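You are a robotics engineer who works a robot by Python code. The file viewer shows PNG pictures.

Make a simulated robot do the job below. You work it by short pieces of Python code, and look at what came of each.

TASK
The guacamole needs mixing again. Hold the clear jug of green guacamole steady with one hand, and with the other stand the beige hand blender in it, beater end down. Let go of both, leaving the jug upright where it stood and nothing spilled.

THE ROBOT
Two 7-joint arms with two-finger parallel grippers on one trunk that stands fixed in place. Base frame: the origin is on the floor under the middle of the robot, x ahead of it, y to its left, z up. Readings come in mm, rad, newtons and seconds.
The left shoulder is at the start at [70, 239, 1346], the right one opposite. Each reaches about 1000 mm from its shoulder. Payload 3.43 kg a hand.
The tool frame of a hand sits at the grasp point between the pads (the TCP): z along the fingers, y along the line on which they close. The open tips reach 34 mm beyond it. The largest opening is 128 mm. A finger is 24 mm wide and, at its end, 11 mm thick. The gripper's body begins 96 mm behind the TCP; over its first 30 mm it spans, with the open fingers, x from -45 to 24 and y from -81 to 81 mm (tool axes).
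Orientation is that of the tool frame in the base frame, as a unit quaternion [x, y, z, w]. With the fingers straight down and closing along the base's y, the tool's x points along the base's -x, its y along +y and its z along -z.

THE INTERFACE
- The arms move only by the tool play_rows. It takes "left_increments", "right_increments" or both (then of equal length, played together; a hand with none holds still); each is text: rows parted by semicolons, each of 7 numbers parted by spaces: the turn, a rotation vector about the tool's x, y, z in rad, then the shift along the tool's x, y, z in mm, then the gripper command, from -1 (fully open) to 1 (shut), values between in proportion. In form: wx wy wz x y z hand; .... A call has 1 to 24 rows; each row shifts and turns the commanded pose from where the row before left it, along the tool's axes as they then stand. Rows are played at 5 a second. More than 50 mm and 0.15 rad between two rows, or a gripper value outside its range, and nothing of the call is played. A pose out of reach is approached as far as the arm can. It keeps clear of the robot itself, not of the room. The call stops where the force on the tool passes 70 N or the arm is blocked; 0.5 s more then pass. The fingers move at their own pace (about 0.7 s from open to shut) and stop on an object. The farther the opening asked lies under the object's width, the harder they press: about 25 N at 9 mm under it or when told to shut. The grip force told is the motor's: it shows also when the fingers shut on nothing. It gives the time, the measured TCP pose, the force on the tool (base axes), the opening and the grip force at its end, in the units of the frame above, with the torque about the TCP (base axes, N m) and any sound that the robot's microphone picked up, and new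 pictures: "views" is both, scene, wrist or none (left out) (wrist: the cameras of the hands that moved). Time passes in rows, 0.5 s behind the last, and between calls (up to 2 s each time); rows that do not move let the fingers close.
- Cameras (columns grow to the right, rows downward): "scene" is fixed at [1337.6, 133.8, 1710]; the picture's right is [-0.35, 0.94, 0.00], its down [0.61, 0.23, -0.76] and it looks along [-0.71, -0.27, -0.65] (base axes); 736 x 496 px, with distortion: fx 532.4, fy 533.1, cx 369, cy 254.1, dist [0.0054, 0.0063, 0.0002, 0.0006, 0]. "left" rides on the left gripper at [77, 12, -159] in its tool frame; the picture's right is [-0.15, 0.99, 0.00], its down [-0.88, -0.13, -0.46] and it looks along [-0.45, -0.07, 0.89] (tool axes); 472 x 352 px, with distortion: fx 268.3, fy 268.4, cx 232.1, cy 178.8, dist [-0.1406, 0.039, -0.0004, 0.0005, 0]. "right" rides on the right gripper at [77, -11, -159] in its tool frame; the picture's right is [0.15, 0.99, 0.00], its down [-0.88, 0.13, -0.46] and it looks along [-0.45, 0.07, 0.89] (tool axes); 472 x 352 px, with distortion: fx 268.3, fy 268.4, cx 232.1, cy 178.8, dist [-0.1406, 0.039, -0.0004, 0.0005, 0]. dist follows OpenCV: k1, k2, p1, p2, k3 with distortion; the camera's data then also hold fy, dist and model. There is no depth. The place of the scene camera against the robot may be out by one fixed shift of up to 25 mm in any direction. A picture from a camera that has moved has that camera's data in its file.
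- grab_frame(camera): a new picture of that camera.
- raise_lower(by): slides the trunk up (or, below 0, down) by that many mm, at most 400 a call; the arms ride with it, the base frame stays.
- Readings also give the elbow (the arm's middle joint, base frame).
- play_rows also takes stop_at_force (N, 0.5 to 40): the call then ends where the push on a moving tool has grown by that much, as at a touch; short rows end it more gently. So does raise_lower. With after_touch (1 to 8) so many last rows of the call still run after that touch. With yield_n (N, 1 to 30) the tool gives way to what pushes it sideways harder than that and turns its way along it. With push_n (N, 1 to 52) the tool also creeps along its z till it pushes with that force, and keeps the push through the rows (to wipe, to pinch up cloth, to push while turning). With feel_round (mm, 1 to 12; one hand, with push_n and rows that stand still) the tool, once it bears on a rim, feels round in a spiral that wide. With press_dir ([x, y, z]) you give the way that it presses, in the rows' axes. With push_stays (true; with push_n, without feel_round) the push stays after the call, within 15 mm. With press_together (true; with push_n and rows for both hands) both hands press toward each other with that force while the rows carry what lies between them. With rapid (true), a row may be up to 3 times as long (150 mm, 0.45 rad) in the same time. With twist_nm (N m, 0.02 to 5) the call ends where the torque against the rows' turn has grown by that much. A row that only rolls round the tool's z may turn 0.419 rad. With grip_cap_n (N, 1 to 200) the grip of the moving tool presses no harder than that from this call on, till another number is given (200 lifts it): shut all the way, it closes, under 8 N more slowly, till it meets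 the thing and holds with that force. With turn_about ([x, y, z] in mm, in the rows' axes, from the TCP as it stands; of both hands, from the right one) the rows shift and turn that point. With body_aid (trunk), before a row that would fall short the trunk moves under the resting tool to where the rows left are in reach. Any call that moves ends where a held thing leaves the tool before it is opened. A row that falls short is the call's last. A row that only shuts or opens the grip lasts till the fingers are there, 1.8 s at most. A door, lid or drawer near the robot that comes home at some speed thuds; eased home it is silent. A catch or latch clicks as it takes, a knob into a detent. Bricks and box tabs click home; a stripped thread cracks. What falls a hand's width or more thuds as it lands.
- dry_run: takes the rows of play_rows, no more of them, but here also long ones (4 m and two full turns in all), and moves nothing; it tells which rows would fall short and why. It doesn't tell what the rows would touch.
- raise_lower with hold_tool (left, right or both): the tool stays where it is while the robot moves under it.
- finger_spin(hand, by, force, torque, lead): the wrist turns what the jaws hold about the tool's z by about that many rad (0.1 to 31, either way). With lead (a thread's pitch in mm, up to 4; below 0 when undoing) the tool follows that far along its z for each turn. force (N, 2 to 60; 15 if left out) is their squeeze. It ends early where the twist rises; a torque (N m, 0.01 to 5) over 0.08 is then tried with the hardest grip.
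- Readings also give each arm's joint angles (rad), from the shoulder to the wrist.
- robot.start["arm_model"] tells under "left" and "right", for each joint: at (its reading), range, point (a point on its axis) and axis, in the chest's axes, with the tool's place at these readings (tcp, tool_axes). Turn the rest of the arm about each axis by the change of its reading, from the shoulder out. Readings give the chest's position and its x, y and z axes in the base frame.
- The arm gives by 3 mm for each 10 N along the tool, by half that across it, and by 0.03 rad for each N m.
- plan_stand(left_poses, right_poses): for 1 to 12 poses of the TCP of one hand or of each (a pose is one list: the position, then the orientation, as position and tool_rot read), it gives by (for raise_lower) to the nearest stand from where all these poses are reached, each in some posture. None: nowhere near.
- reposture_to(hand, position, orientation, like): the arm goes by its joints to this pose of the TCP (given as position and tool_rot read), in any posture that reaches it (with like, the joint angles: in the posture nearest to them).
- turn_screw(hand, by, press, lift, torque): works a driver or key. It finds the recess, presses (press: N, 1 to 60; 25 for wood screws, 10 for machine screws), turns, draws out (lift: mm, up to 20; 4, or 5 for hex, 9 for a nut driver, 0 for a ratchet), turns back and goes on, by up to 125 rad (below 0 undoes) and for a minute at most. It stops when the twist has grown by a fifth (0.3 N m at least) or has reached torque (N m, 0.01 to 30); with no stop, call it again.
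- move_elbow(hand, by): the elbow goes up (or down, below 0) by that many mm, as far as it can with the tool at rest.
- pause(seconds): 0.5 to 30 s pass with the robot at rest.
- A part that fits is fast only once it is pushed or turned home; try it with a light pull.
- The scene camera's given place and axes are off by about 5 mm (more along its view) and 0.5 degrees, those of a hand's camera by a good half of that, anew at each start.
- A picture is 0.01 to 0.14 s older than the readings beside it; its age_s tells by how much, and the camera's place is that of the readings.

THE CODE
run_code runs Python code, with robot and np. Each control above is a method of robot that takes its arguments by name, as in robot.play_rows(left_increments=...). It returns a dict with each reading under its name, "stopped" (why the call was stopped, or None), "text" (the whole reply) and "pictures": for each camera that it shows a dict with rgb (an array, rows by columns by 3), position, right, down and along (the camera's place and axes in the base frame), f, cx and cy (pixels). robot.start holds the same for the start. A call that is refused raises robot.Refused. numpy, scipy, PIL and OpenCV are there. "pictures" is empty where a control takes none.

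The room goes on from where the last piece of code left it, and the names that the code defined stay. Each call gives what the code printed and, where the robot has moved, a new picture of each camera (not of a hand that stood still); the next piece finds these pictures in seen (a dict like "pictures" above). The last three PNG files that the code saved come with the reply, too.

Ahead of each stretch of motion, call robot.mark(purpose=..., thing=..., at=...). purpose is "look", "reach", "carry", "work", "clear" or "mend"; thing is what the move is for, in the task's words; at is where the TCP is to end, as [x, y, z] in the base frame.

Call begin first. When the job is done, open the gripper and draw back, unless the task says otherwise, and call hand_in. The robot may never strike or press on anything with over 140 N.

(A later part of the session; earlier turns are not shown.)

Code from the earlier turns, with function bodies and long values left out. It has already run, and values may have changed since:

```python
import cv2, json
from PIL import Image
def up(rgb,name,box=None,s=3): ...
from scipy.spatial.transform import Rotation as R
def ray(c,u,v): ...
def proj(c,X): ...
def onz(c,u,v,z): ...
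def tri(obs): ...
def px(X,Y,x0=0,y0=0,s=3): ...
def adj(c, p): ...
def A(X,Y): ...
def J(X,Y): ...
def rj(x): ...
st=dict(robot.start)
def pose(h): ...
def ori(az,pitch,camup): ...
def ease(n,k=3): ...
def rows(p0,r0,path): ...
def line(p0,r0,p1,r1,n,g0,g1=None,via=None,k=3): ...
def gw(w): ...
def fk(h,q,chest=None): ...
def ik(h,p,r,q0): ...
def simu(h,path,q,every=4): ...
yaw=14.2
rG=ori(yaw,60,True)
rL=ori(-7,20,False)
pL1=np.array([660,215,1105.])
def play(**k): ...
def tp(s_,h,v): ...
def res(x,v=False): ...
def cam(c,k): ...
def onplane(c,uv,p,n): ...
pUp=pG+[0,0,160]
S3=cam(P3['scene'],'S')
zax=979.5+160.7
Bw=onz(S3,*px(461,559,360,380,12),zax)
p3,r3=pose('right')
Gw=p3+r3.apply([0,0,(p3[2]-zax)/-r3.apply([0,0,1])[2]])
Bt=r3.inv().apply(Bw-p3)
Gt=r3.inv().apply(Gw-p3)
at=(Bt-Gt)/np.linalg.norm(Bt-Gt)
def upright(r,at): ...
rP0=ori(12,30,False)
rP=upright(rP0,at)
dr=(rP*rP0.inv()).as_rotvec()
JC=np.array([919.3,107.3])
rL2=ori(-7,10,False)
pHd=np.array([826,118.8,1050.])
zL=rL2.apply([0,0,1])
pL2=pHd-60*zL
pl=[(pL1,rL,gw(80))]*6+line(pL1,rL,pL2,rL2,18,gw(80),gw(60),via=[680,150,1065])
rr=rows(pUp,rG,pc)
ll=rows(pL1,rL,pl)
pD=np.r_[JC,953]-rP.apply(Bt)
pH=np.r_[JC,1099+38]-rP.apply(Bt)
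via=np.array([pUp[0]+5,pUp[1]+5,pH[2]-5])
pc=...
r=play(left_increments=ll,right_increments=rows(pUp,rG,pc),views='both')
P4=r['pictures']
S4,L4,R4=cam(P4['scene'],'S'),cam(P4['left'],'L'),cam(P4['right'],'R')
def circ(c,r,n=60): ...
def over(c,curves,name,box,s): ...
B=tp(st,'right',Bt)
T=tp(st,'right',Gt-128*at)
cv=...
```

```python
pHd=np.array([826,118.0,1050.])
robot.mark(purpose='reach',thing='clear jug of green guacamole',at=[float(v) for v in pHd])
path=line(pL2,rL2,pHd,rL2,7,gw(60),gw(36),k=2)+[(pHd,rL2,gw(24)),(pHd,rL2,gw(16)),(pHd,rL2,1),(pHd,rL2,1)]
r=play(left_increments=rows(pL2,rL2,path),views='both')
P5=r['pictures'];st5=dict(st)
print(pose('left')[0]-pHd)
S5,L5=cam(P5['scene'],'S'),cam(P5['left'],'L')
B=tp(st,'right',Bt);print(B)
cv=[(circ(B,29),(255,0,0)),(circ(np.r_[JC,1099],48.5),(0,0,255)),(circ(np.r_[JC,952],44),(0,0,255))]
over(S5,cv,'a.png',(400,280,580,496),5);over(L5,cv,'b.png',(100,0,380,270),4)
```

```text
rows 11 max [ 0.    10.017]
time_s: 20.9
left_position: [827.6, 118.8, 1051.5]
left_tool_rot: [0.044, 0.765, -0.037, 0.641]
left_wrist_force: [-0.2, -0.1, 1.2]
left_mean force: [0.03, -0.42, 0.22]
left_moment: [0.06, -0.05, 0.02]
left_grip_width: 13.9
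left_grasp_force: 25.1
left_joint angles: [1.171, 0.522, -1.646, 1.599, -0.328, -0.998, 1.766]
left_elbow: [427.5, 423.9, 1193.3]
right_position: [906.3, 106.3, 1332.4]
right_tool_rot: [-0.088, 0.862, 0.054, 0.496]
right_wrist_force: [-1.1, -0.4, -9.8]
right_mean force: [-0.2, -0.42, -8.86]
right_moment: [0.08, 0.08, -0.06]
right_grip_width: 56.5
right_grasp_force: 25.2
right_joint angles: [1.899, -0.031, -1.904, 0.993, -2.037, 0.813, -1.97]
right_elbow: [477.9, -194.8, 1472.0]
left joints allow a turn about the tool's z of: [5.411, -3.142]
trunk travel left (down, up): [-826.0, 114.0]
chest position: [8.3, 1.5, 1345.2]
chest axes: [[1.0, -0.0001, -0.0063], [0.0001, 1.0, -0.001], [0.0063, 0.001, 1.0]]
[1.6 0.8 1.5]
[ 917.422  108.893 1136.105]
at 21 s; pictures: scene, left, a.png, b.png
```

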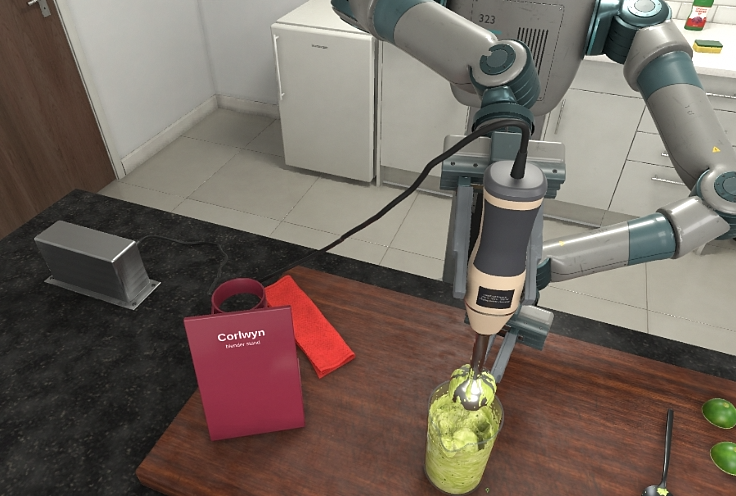

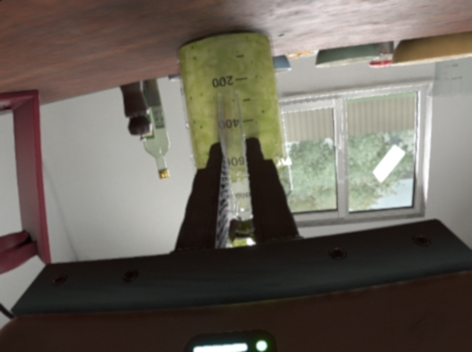

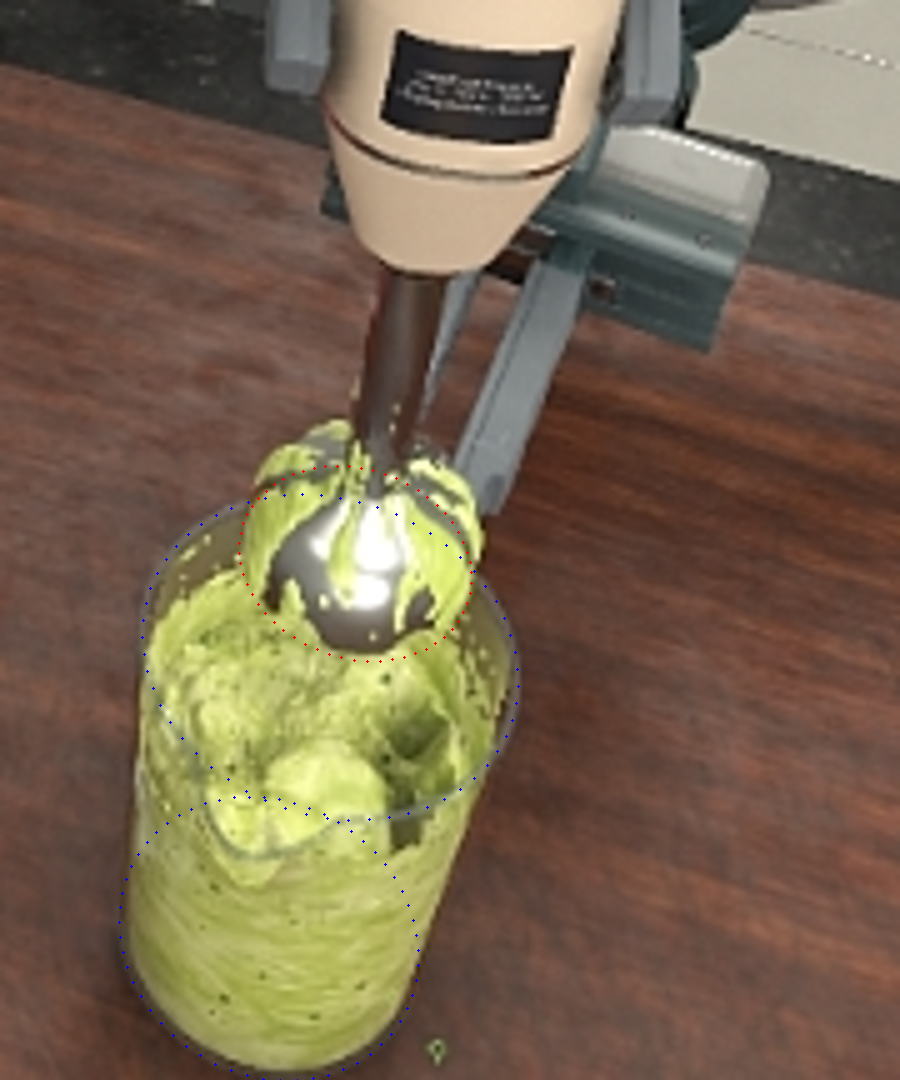

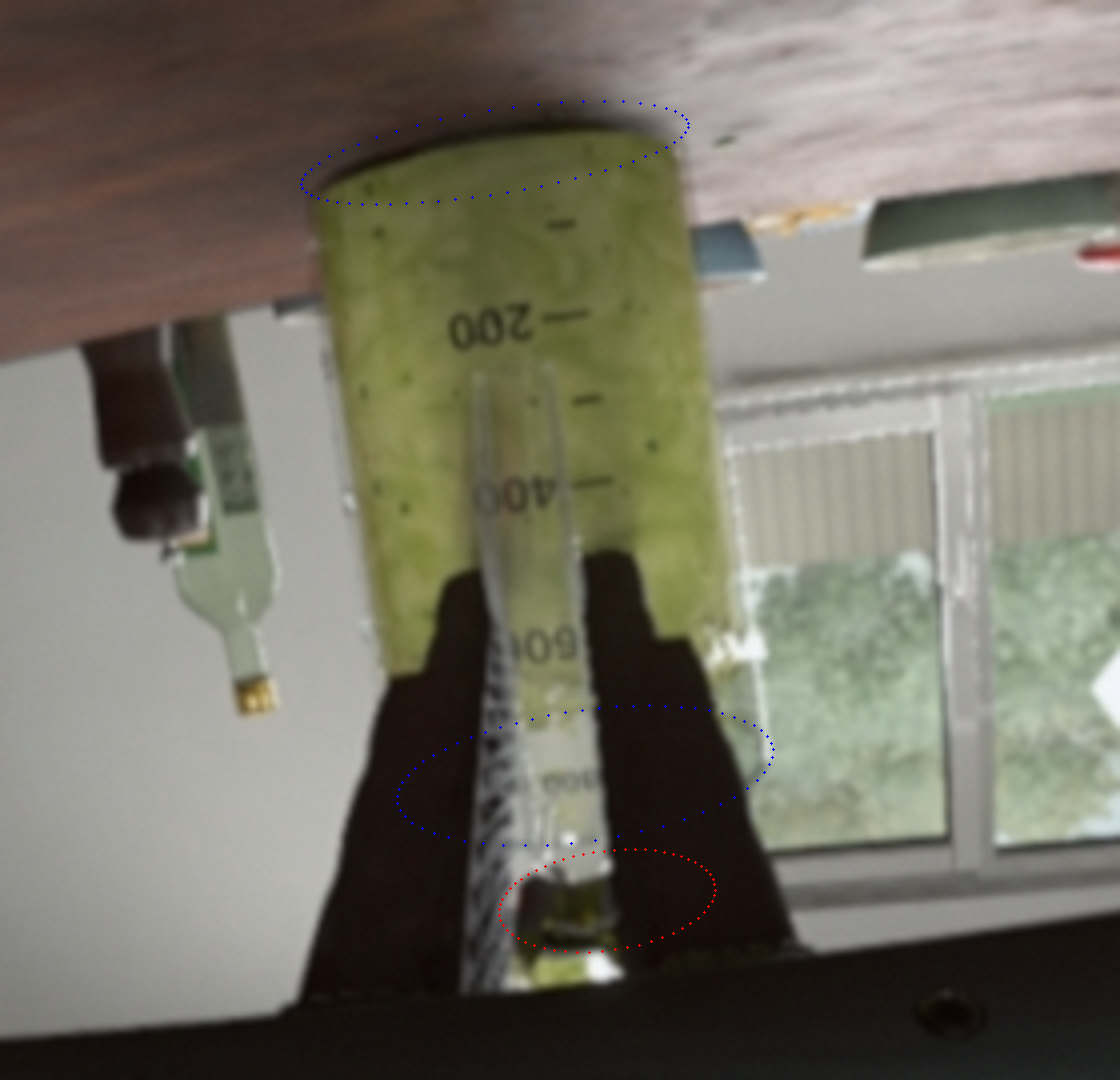

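```python
pD1=np.r_[JC,966]-rP.apply(Bt)+[0.5,-0.8,0]
robot.mark(purpose='carry',thing='beige hand blender',at=[float(v) for v in pD1-[0,0,10]])
r=play(right_increments=rows(pH,rP,line(pH,rP,pD1,rP,24,1,k=2)),stop_at_force=12,views='both')
P6=r['pictures'];st6=dict(st);P6['left']=robot.grab_frame(camera='left')['pictures']['left']
print(pose('right')[0]-pD1,pose('right')[1].apply(at),tp(st,'right',Bt))
up(P6['scene']['rgb'],'a.png',None,2);up(P6['right']['rgb'],'b.png');up(P6['left']['rgb'],'c.png')
```

```text
rows 24 max [0.    7.435]
time_s: 29.1
left_position: [827.5, 119.1, 1051.5]
left_tool_rot: [0.045, 0.765, -0.038, 0.641]
left_wrist_force: [-0.5, -0.7, 1.0]
left_moment: [0.07, -0.06, -0.05]
left_grip_width: 13.9
left_grasp_force: 24.6
left_joint angles: [1.171, 0.522, -1.646, 1.599, -0.328, -0.997, 1.766]
left_elbow: [427.5, 423.9, 1193.3]
right_position: [908.4, 104.8, 1162.9]
right_tool_rot: [-0.089, 0.862, 0.054, 0.496]
right_wrist_force: [0.1, 0.1, -8.9]
right_moment: [0.03, 0.12, -0.06]
right_grip_width: 56.5
right_grasp_force: 24.9
right_joint angles: [1.676, -0.038, -1.997, 1.023, -2.372, 0.737, -1.684]
right_elbow: [496.9, -192.2, 1378.5]
right joints allow a turn about the tool's z of: [5.236, -1.571]
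trunk travel left (down, up): [-826.0, 114.0]
chest position: [8.4, 1.6, 1345.2]
chest axes: [[1.0, 0.0, -0.0064], [0.0, 1.0, -0.0011], [0.0064, 0.0011, 1.0]]
[-0.94   0.553  0.565] [ 0.003  0.001 -1.   ] [919.539 107.218 966.604]
at 29 s; pictures: scene, right, a.png, b.png, c.png
```

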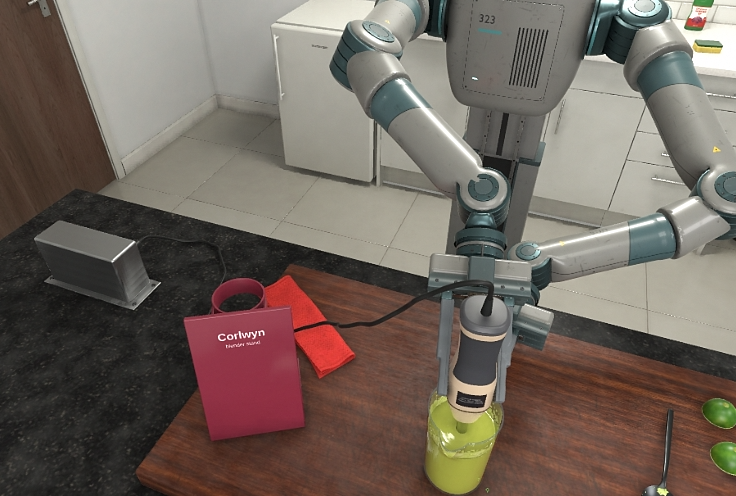

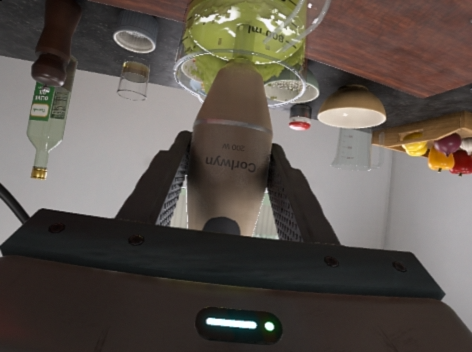

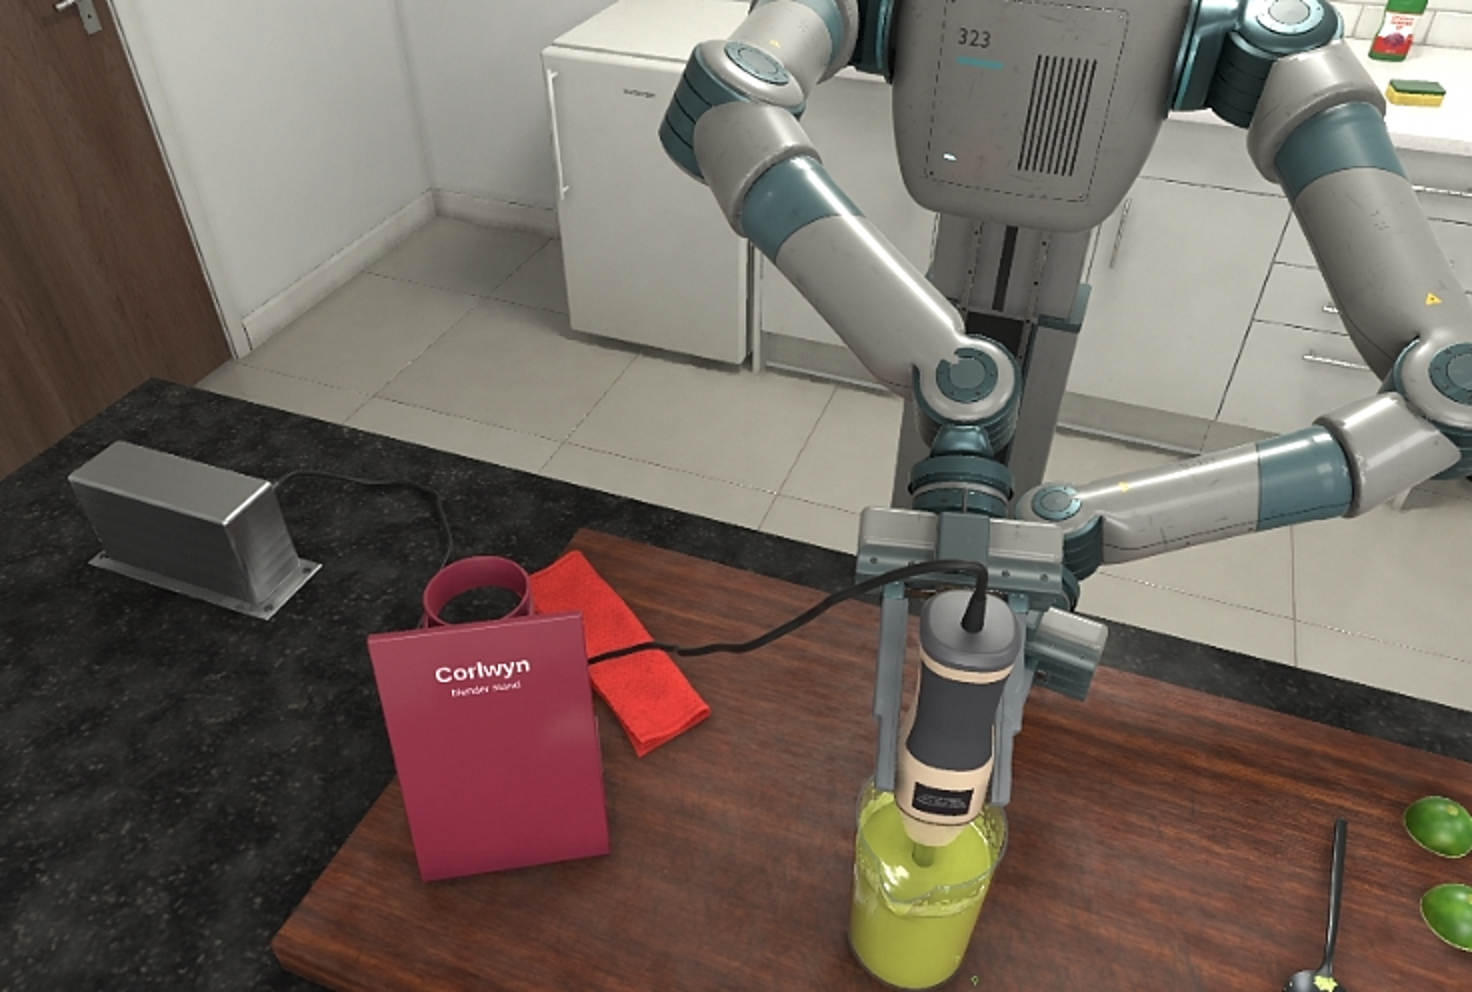

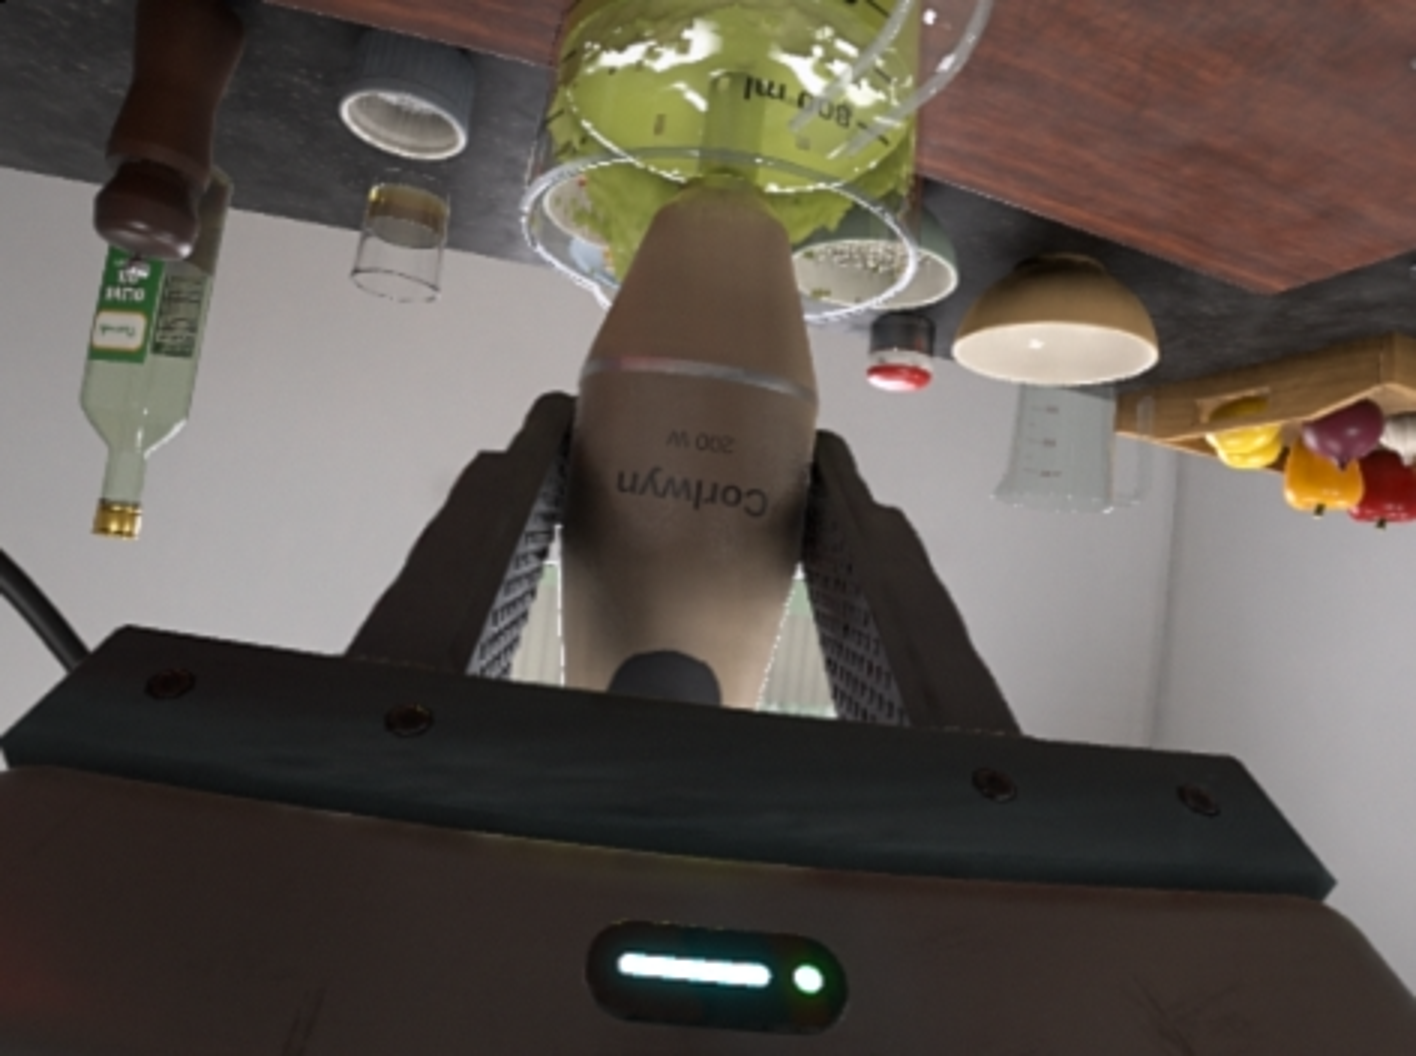

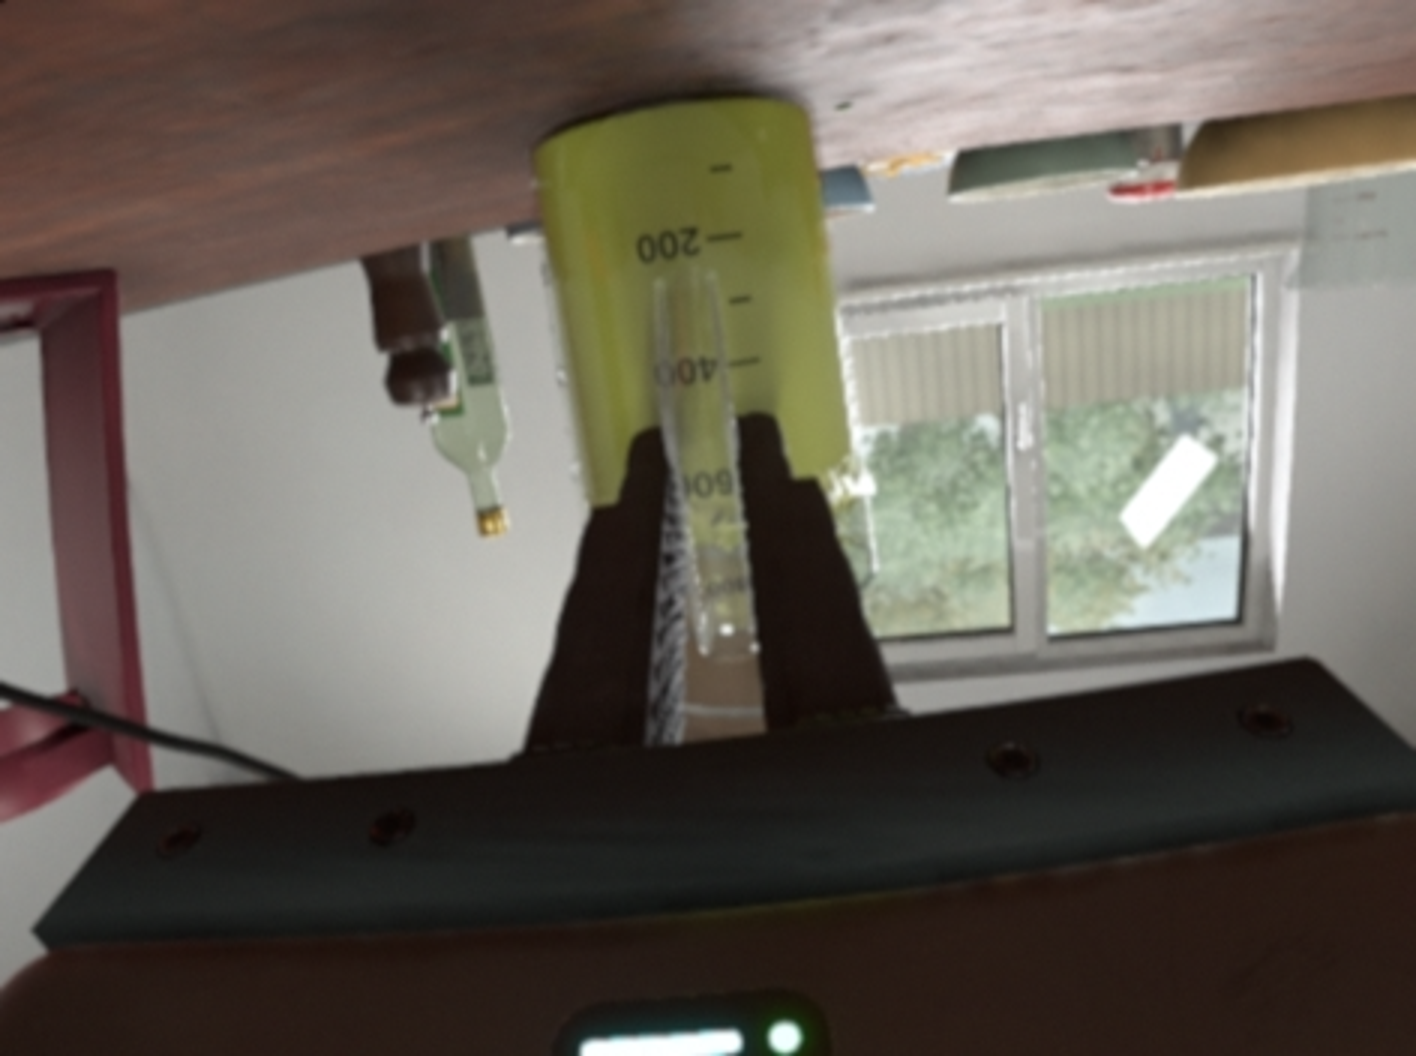

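```python
path=[(pD1-[0,0,d],rP,1) for d in np.cumsum([2,2,1.5]+[1]*14)]
r=play(right_increments=rows(pD1,rP,path),stop_at_force=6,views='both')
P7=r['pictures'];st7=dict(st);P7['left']=robot.grab_frame(camera='left')['pictures']['left']
print(pose('right')[1].apply(at),tp(st,'right',Bt))
S7,R7,L7=cam(P7['scene'],'S'),cam(P7['right'],'R'),cam(P7['left'],'L')
up(P7['scene']['rgb'],'a.png',(280,230,580,496),4);up(P7['right']['rgb'],'b.png')
```

```text
rows 17 max [0. 2.]
time_s: 32.1
left_position: [827.5, 119.1, 1051.5]
left_tool_rot: [0.045, 0.765, -0.038, 0.641]
left_wrist_force: [-0.1, 0.6, -0.4]
left_moment: [0.06, -0.03, -0.04]
left_grip_width: 13.9
left_grasp_force: 25.3
left_joint angles: [1.171, 0.522, -1.646, 1.597, -0.328, -0.997, 1.766]
left_elbow: [427.5, 423.9, 1193.3]
right_position: [908.6, 105.6, 1151.9]
right_tool_rot: [-0.09, 0.861, 0.055, 0.497]
right_wrist_force: [-0.5, 0.2, -4.7]
right_moment: [0.1, -0.02, -0.01]
right_grip_width: 56.5
right_grasp_force: 25.1
right_joint angles: [1.658, -0.04, -2.0, 1.012, -2.396, 0.728, -1.669]
right_elbow: [495.4, -195.9, 1367.7]
right joints allow a turn about the tool's z of: [5.236, -1.571]
trunk travel left (down, up): [-826.0, 114.0]
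chest position: [7.8, 1.6, 1345.2]
chest axes: [[1.0, 0.0001, -0.0059], [-0.0001, 1.0, -0.0011], [0.0059, 0.0011, 1.0]]
stopped in row 13 (right hand): the force on the tool changed by as much as was asked; the commanded pose now lies on the row's line, as far along as the tool got
[ 0.006  0.002 -1.   ] [920.252 108.249 955.637]
at 32 s; pictures: scene, right, a.png, b.png
```

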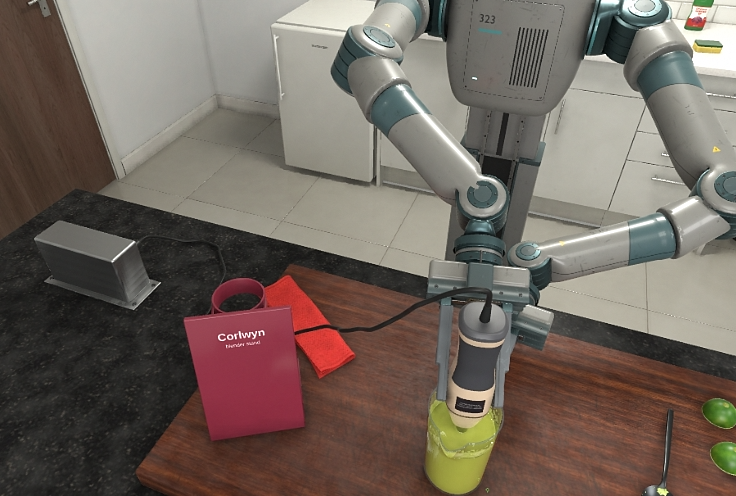

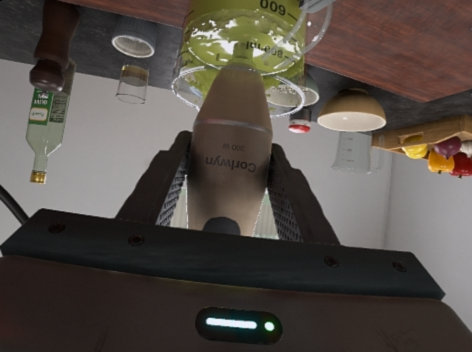

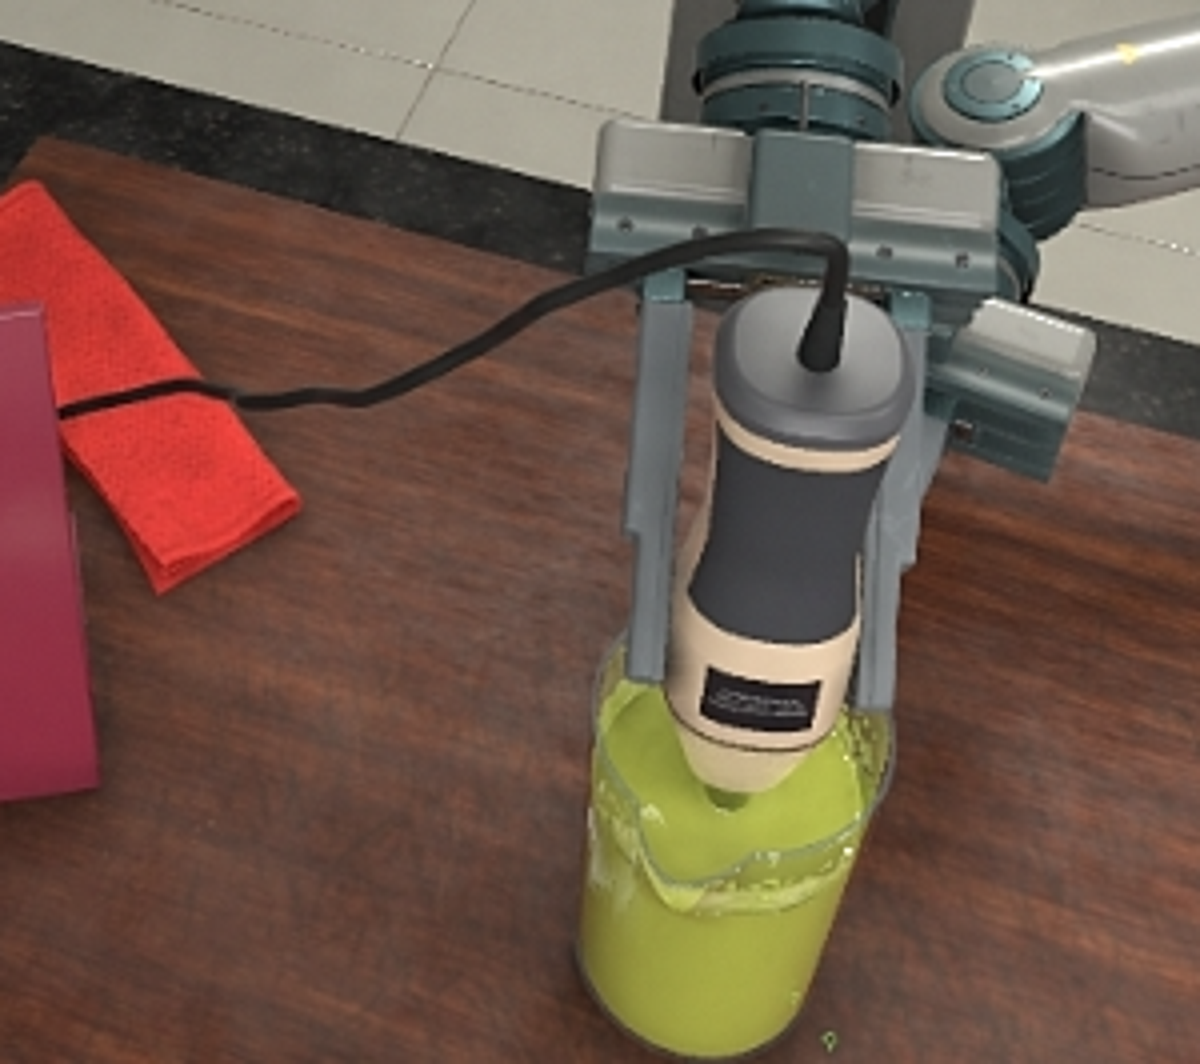

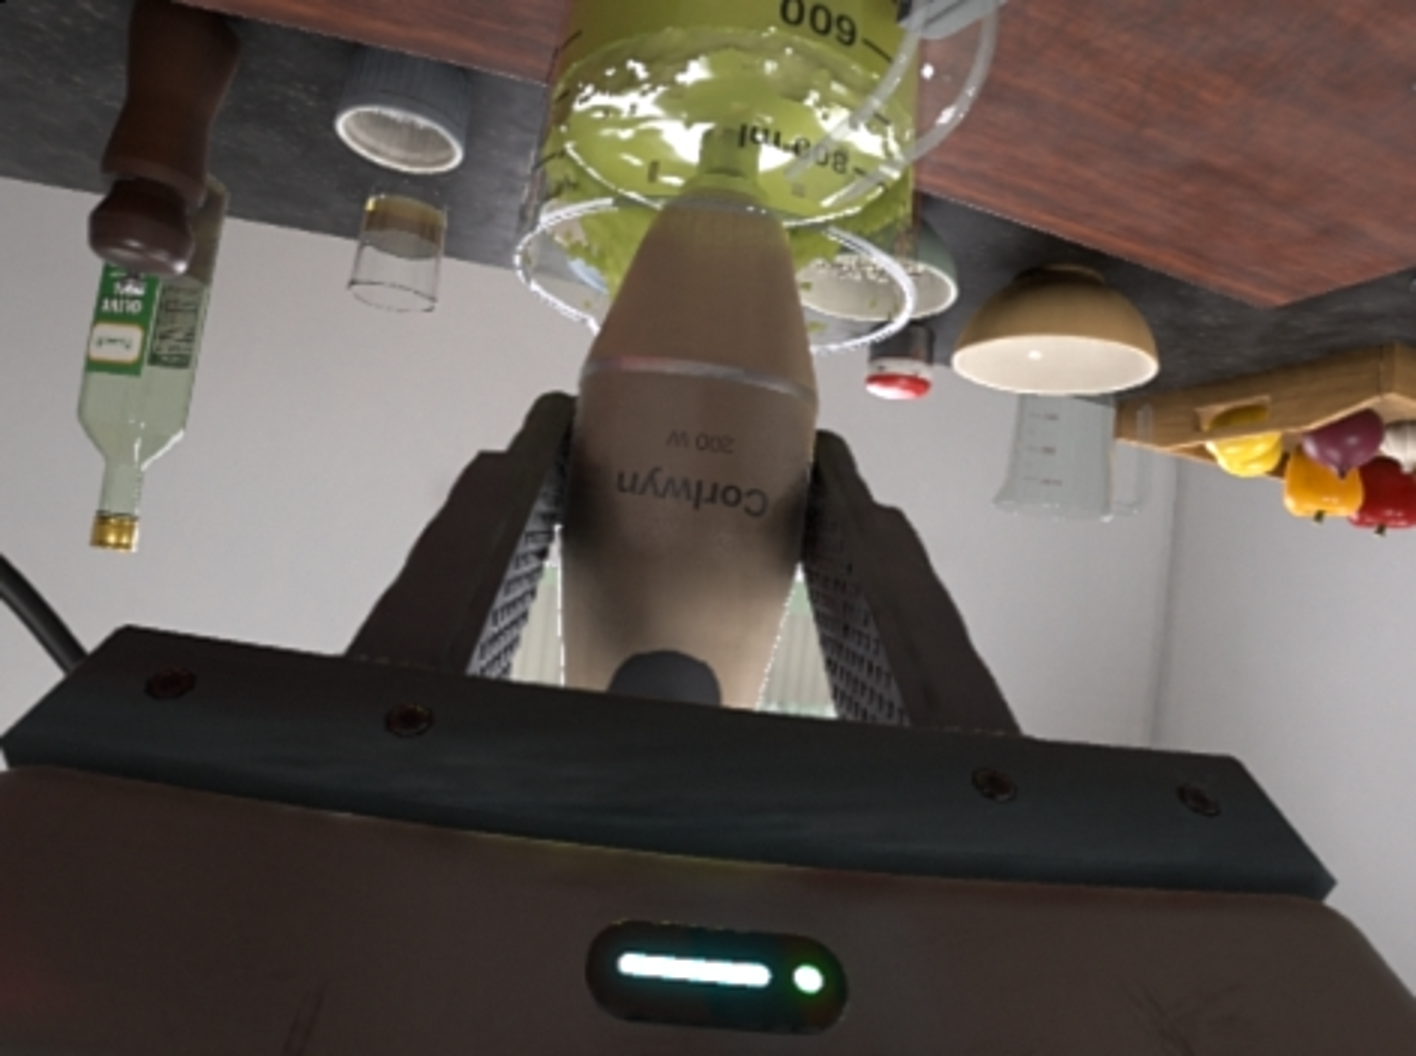

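```python
p7,r7=pose('right')
robot.mark(purpose='clear',thing='beige hand blender',at=[float(v) for v in p7])
pq=p7-[0,0,.6]
path=[(pq,r7,1),(pq,r7,gw(53)),(pq,r7,gw(58)),(pq,r7,gw(66)),(pq,r7,gw(84))]
r=play(right_increments=rows(p7,r7,path),views='both')
P8=r['pictures'];st8=dict(st);P8['left']=robot.grab_frame(camera='left')['pictures']['left']
up(P8['scene']['rgb'],'a.png',(280,230,580,496),4);up(P8['right']['rgb'],'b.png')
```

```text
rows 5 max [0.  0.6]
time_s: 34.2
left_position: [827.5, 119.1, 1051.5]
left_tool_rot: [0.045, 0.765, -0.038, 0.641]
left_wrist_force: [0.8, 0.0, -1.0]
left_mean force: [1.35, -0.69, 0.19]
left_moment: [0.05, -0.01, -0.02]
left_grip_width: 13.9
left_grasp_force: 25.1
left_joint angles: [1.171, 0.522, -1.646, 1.595, -0.328, -0.995, 1.768]
left_elbow: [427.5, 423.9, 1193.3]
right_position: [910.0, 104.8, 1151.3]
right_tool_rot: [-0.091, 0.862, 0.054, 0.496]
right_wrist_force: [0.6, -0.4, -0.2]
right_mean force: [0.07, -0.16, -0.37]
right_moment: [0.02, 0.01, 0.01]
right_grip_width: 83.9
right_grasp_force: 0.0
right_joint angles: [1.656, -0.045, -2.002, 1.005, -2.389, 0.728, -1.677]
right_elbow: [495.7, -190.7, 1371.3]
right joints allow a turn about the tool's z of: [5.236, -1.571]
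trunk travel left (down, up): [-826.0, 114.0]
chest position: [7.0, 0.7, 1345.3]
chest axes: [[1.0, 0.0, -0.0056], [0.0, 1.0, -0.001], [0.0056, 0.001, 1.0]]
at 34 s; pictures: scene, right, a.png, b.png
```

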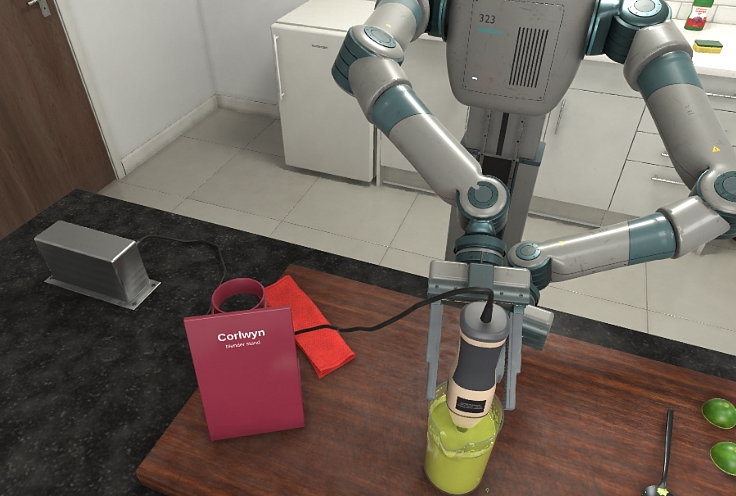

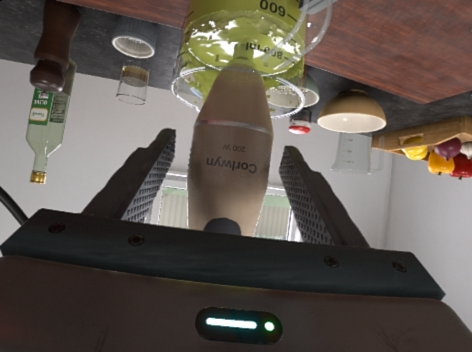

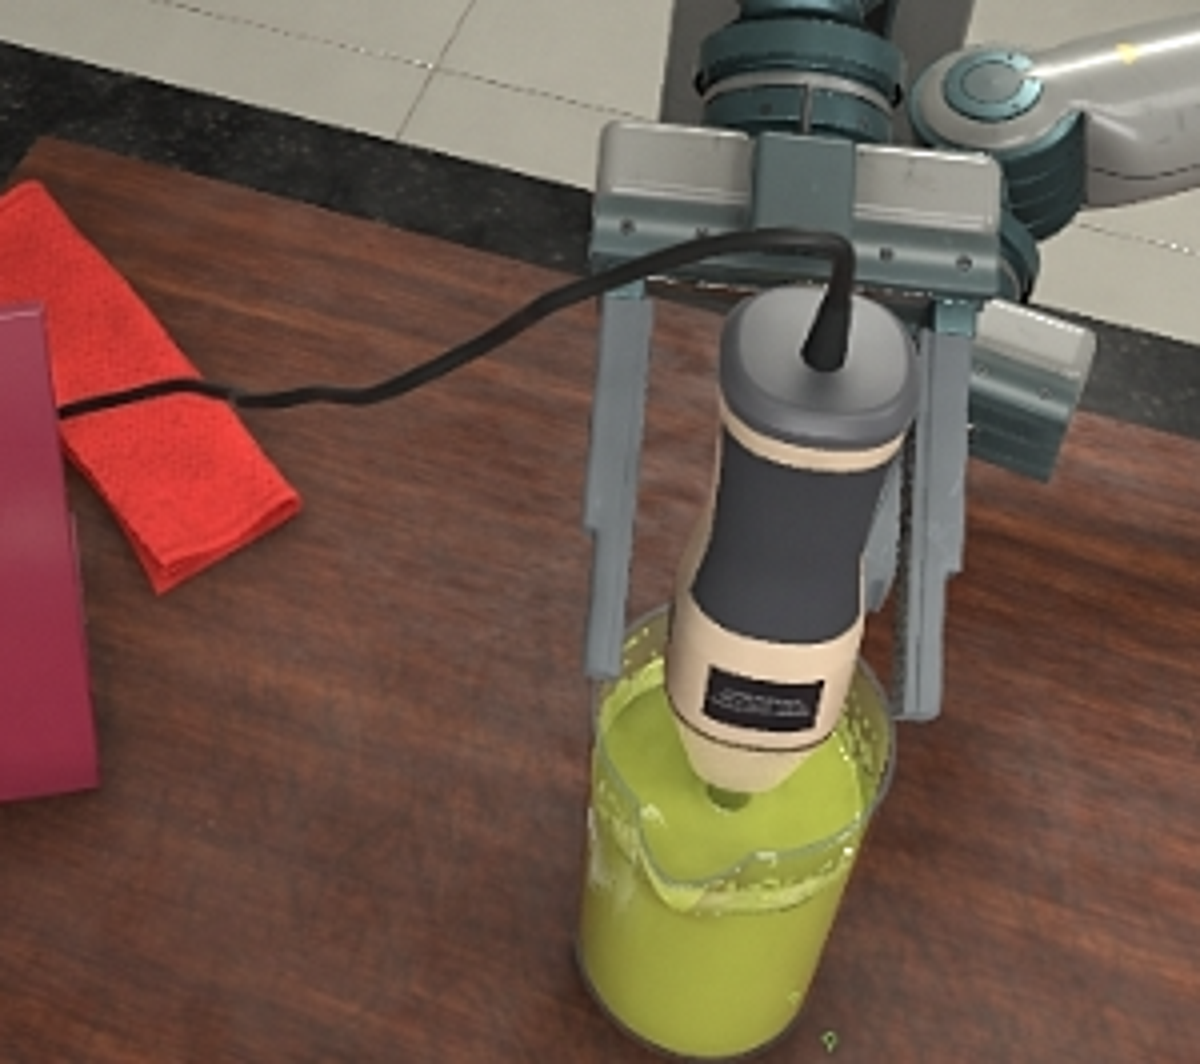

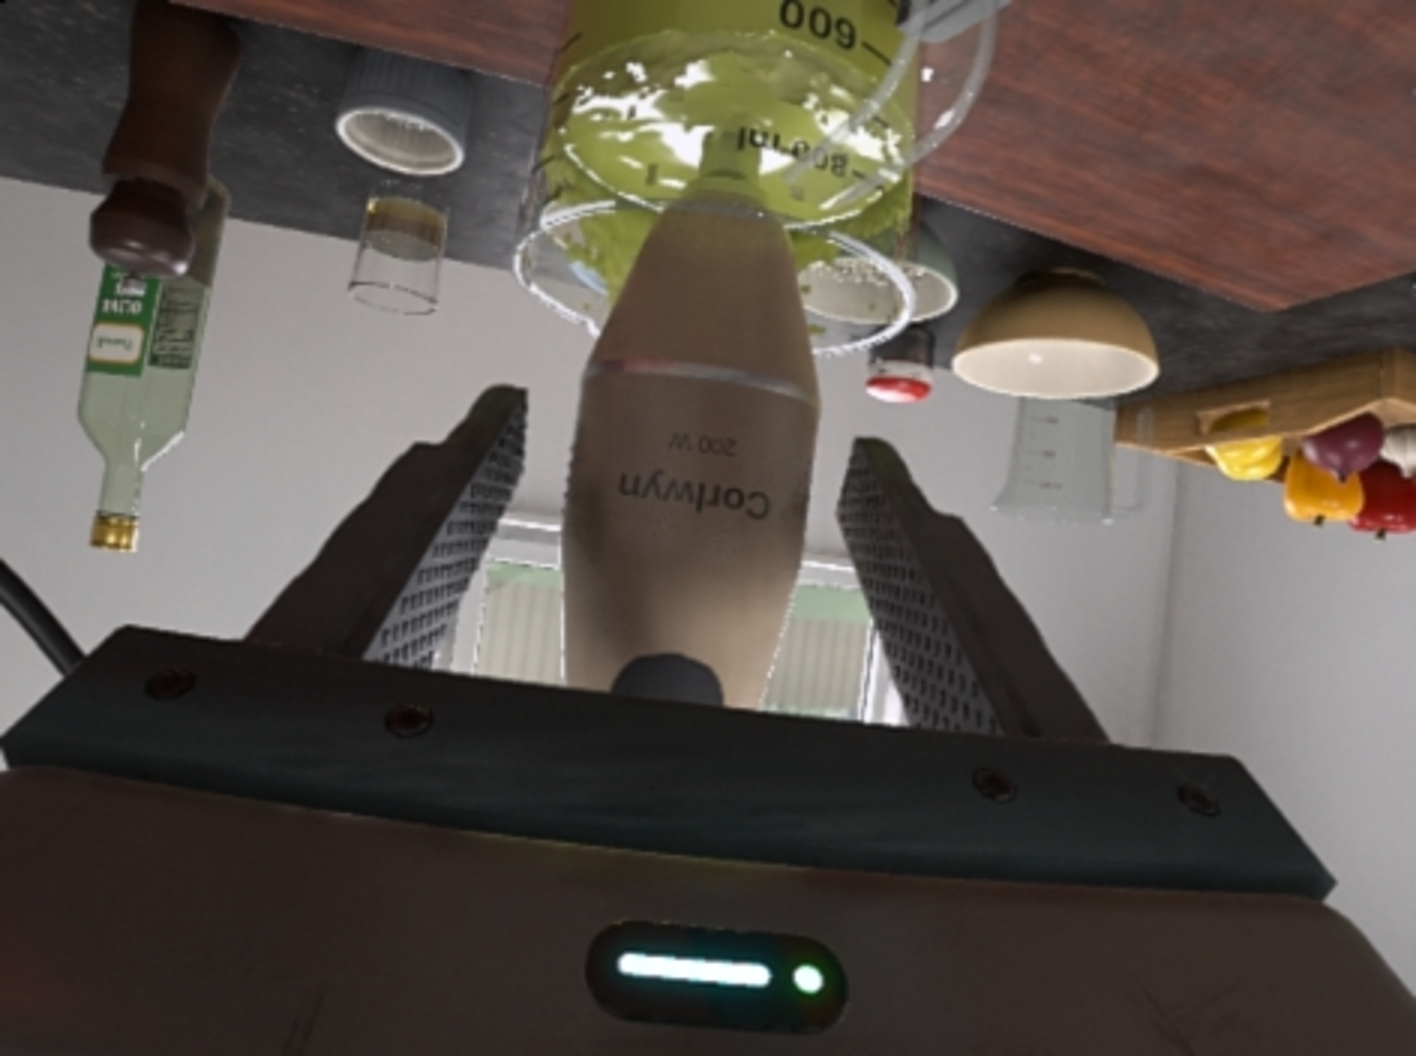

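```python
S8,R8,L8=cam(P8['scene'],'S'),cam(P8['right'],'R'),cam(P8['left'],'L')
poly=np.array([(840,250),(800,237),(740,242),(660,263),(545,305),(480,350),(360,398),(240,402),(185,388),(60,410)],float)
dense=np.concatenate([np.linspace(poly[i],poly[i+1],20) for i in range(len(poly)-1)])
p8,r8=pose('right')
for c,q in [(R8,px(5,575)),(R8,px(70,660)),(L8,px(5,695)),(L8,px(150,738)),(L8,px(280,772))]:
    best=min((tri([(c,*q),(S8,*px(*d,280,230,4))]) for d in dense),key=lambda t:t[1][0]);print(best,'tool',r8.inv().apply(best[0]-p8))
```

```text
(array([ 886.8,  -16.9, 1182.8]), [0.0, 0.0]) tool [  -3.264 -114.005  -57.737]
(array([ 889.4,   -5.7, 1196. ]), [0.1, 0.1]) tool [ -17.113 -103.566  -60.116]
(array([ 785.8,  -49.1, 1065.9]), [0.0, 0.0]) tool [ 150.791 -124.564  -90.276]
(array([ 814.9,  -44.8, 1095. ]), [0.1, 0.1]) tool [ 110.88  -126.401  -79.512]
(array([ 850.9,  -40. , 1129.8]), [0.1, 0.1]) tool [  62.597 -129.184  -65.689]
at 34 s; pictures: none, as the robot has not moved
```

```python
pR=p8-190*r8.apply([0,0,1])
robot.mark(purpose='clear',thing='beige hand blender',at=[float(v) for v in pR])
r=play(right_increments=rows(p8,r8,line(p8,r8,pR,r8,11,gw(84),-1)),views='none')
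if r['stopped'] is None and np.linalg.norm(st['left_moment'])<.2:
    pl8,rl8=pose('left');zl=rl8.apply([0,0,1]);pLe=pl8-140*zl+[0,35,10]
    robot.mark(purpose='clear',thing='clear jug of green guacamole',at=[float(v) for v in pLe])
    path=[(pl8,rl8,gw(20)),(pl8,rl8,gw(50))]+line(pl8,rl8,pLe,rl8,10,gw(50),-1,via=pl8-90*zl)
    r=play(left_increments=rows(pl8,rl8,path),views='both')
P9={k:robot.grab_frame(camera=k)['pictures'][k] for k in ('scene','left','right')}
S9=cam(P9['scene'],'S')
cv=[(np.linspace(np.r_[JC,955],np.r_[JC,1300],80),(255,0,0)),(circ(np.r_[JC,1099],48.5),(0,0,255)),(circ(np.r_[JC,952],44),(0,0,255))]
over(S9,cv,'a.png',(0,0,736,496),2);up(P9['right']['rgb'][::-1,::-1],'b.png');up(P9['left']['rgb'][::-1,::-1],'c.png')
```

```text
rows 11 max [ 0.    21.111]
time_s: 37.6
left_position: [827.5, 118.9, 1051.5]
left_tool_rot: [0.045, 0.764, -0.038, 0.642]
left_wrist_force: [0.7, 0.1, -0.2]
left_moment: [-0.03, -0.05, 0.02]
left_grip_width: 13.9
left_grasp_force: 25.3
left_joint angles: [1.169, 0.52, -1.646, 1.593, -0.328, -0.995, 1.768]
left_elbow: [423.4, 422.0, 1191.7]
right_position: [750.0, 69.0, 1245.9]
right_tool_rot: [-0.09, 0.863, 0.054, 0.495]
right_wrist_force: [0.2, 0.1, 0.4]
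right_moment: [0.0, 0.01, 0.02]
right_grip_width: 126.9
right_grasp_force: 0.0
right_joint angles: [1.894, 0.192, -1.927, 1.759, -2.435, 1.136, -1.415]
right_elbow: [477.9, -291.4, 1470.4]
right joints allow a turn about the tool's z of: [5.236, -2.269]
trunk travel left (down, up): [-826.0, 114.0]
chest position: [6.6, 0.4, 1345.3]
chest axes: [[1.0, 0.0, -0.0053], [0.0, 1.0, -0.0008], [0.0053, 0.0008, 1.0]]
rows 12 max [ 0.    20.964]
time_s: 41.4
left_position: [689.6, 168.7, 1085.0]
left_tool_rot: [0.045, 0.765, -0.039, 0.642]
left_wrist_force: [-0.1, -0.1, -0.2]
left_moment: [-0.01, 0.02, 0.0]
left_grip_width: 127.7
left_grasp_force: 0.1
left_joint angles: [1.134, 0.77, -1.672, 2.101, -0.36, -1.25, 1.703]
left_elbow: [367.3, 514.3, 1202.2]
right_position: [749.5, 69.5, 1246.0]
right_tool_rot: [-0.09, 0.863, 0.054, 0.495]
right_wrist_force: [-0.6, -0.4, 0.8]
right_moment: [0.03, 0.0, 0.04]
right_grip_width: 126.9
right_grasp_force: 0.0
right_joint angles: [1.894, 0.19, -1.929, 1.758, -2.435, 1.134, -1.417]
right_elbow: [477.9, -291.4, 1470.4]
left joints allow a turn about the tool's z of: [5.411, -3.142]
trunk travel left (down, up): [-826.0, 114.0]
chest position: [6.7, 1.7, 1346.1]
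chest axes: [[1.0, 0.0, -0.0043], [0.0, 1.0, -0.001], [0.0043, 0.001, 1.0]]
at 41 s; pictures: scene, right, left, a.png, b.png, c.png
```

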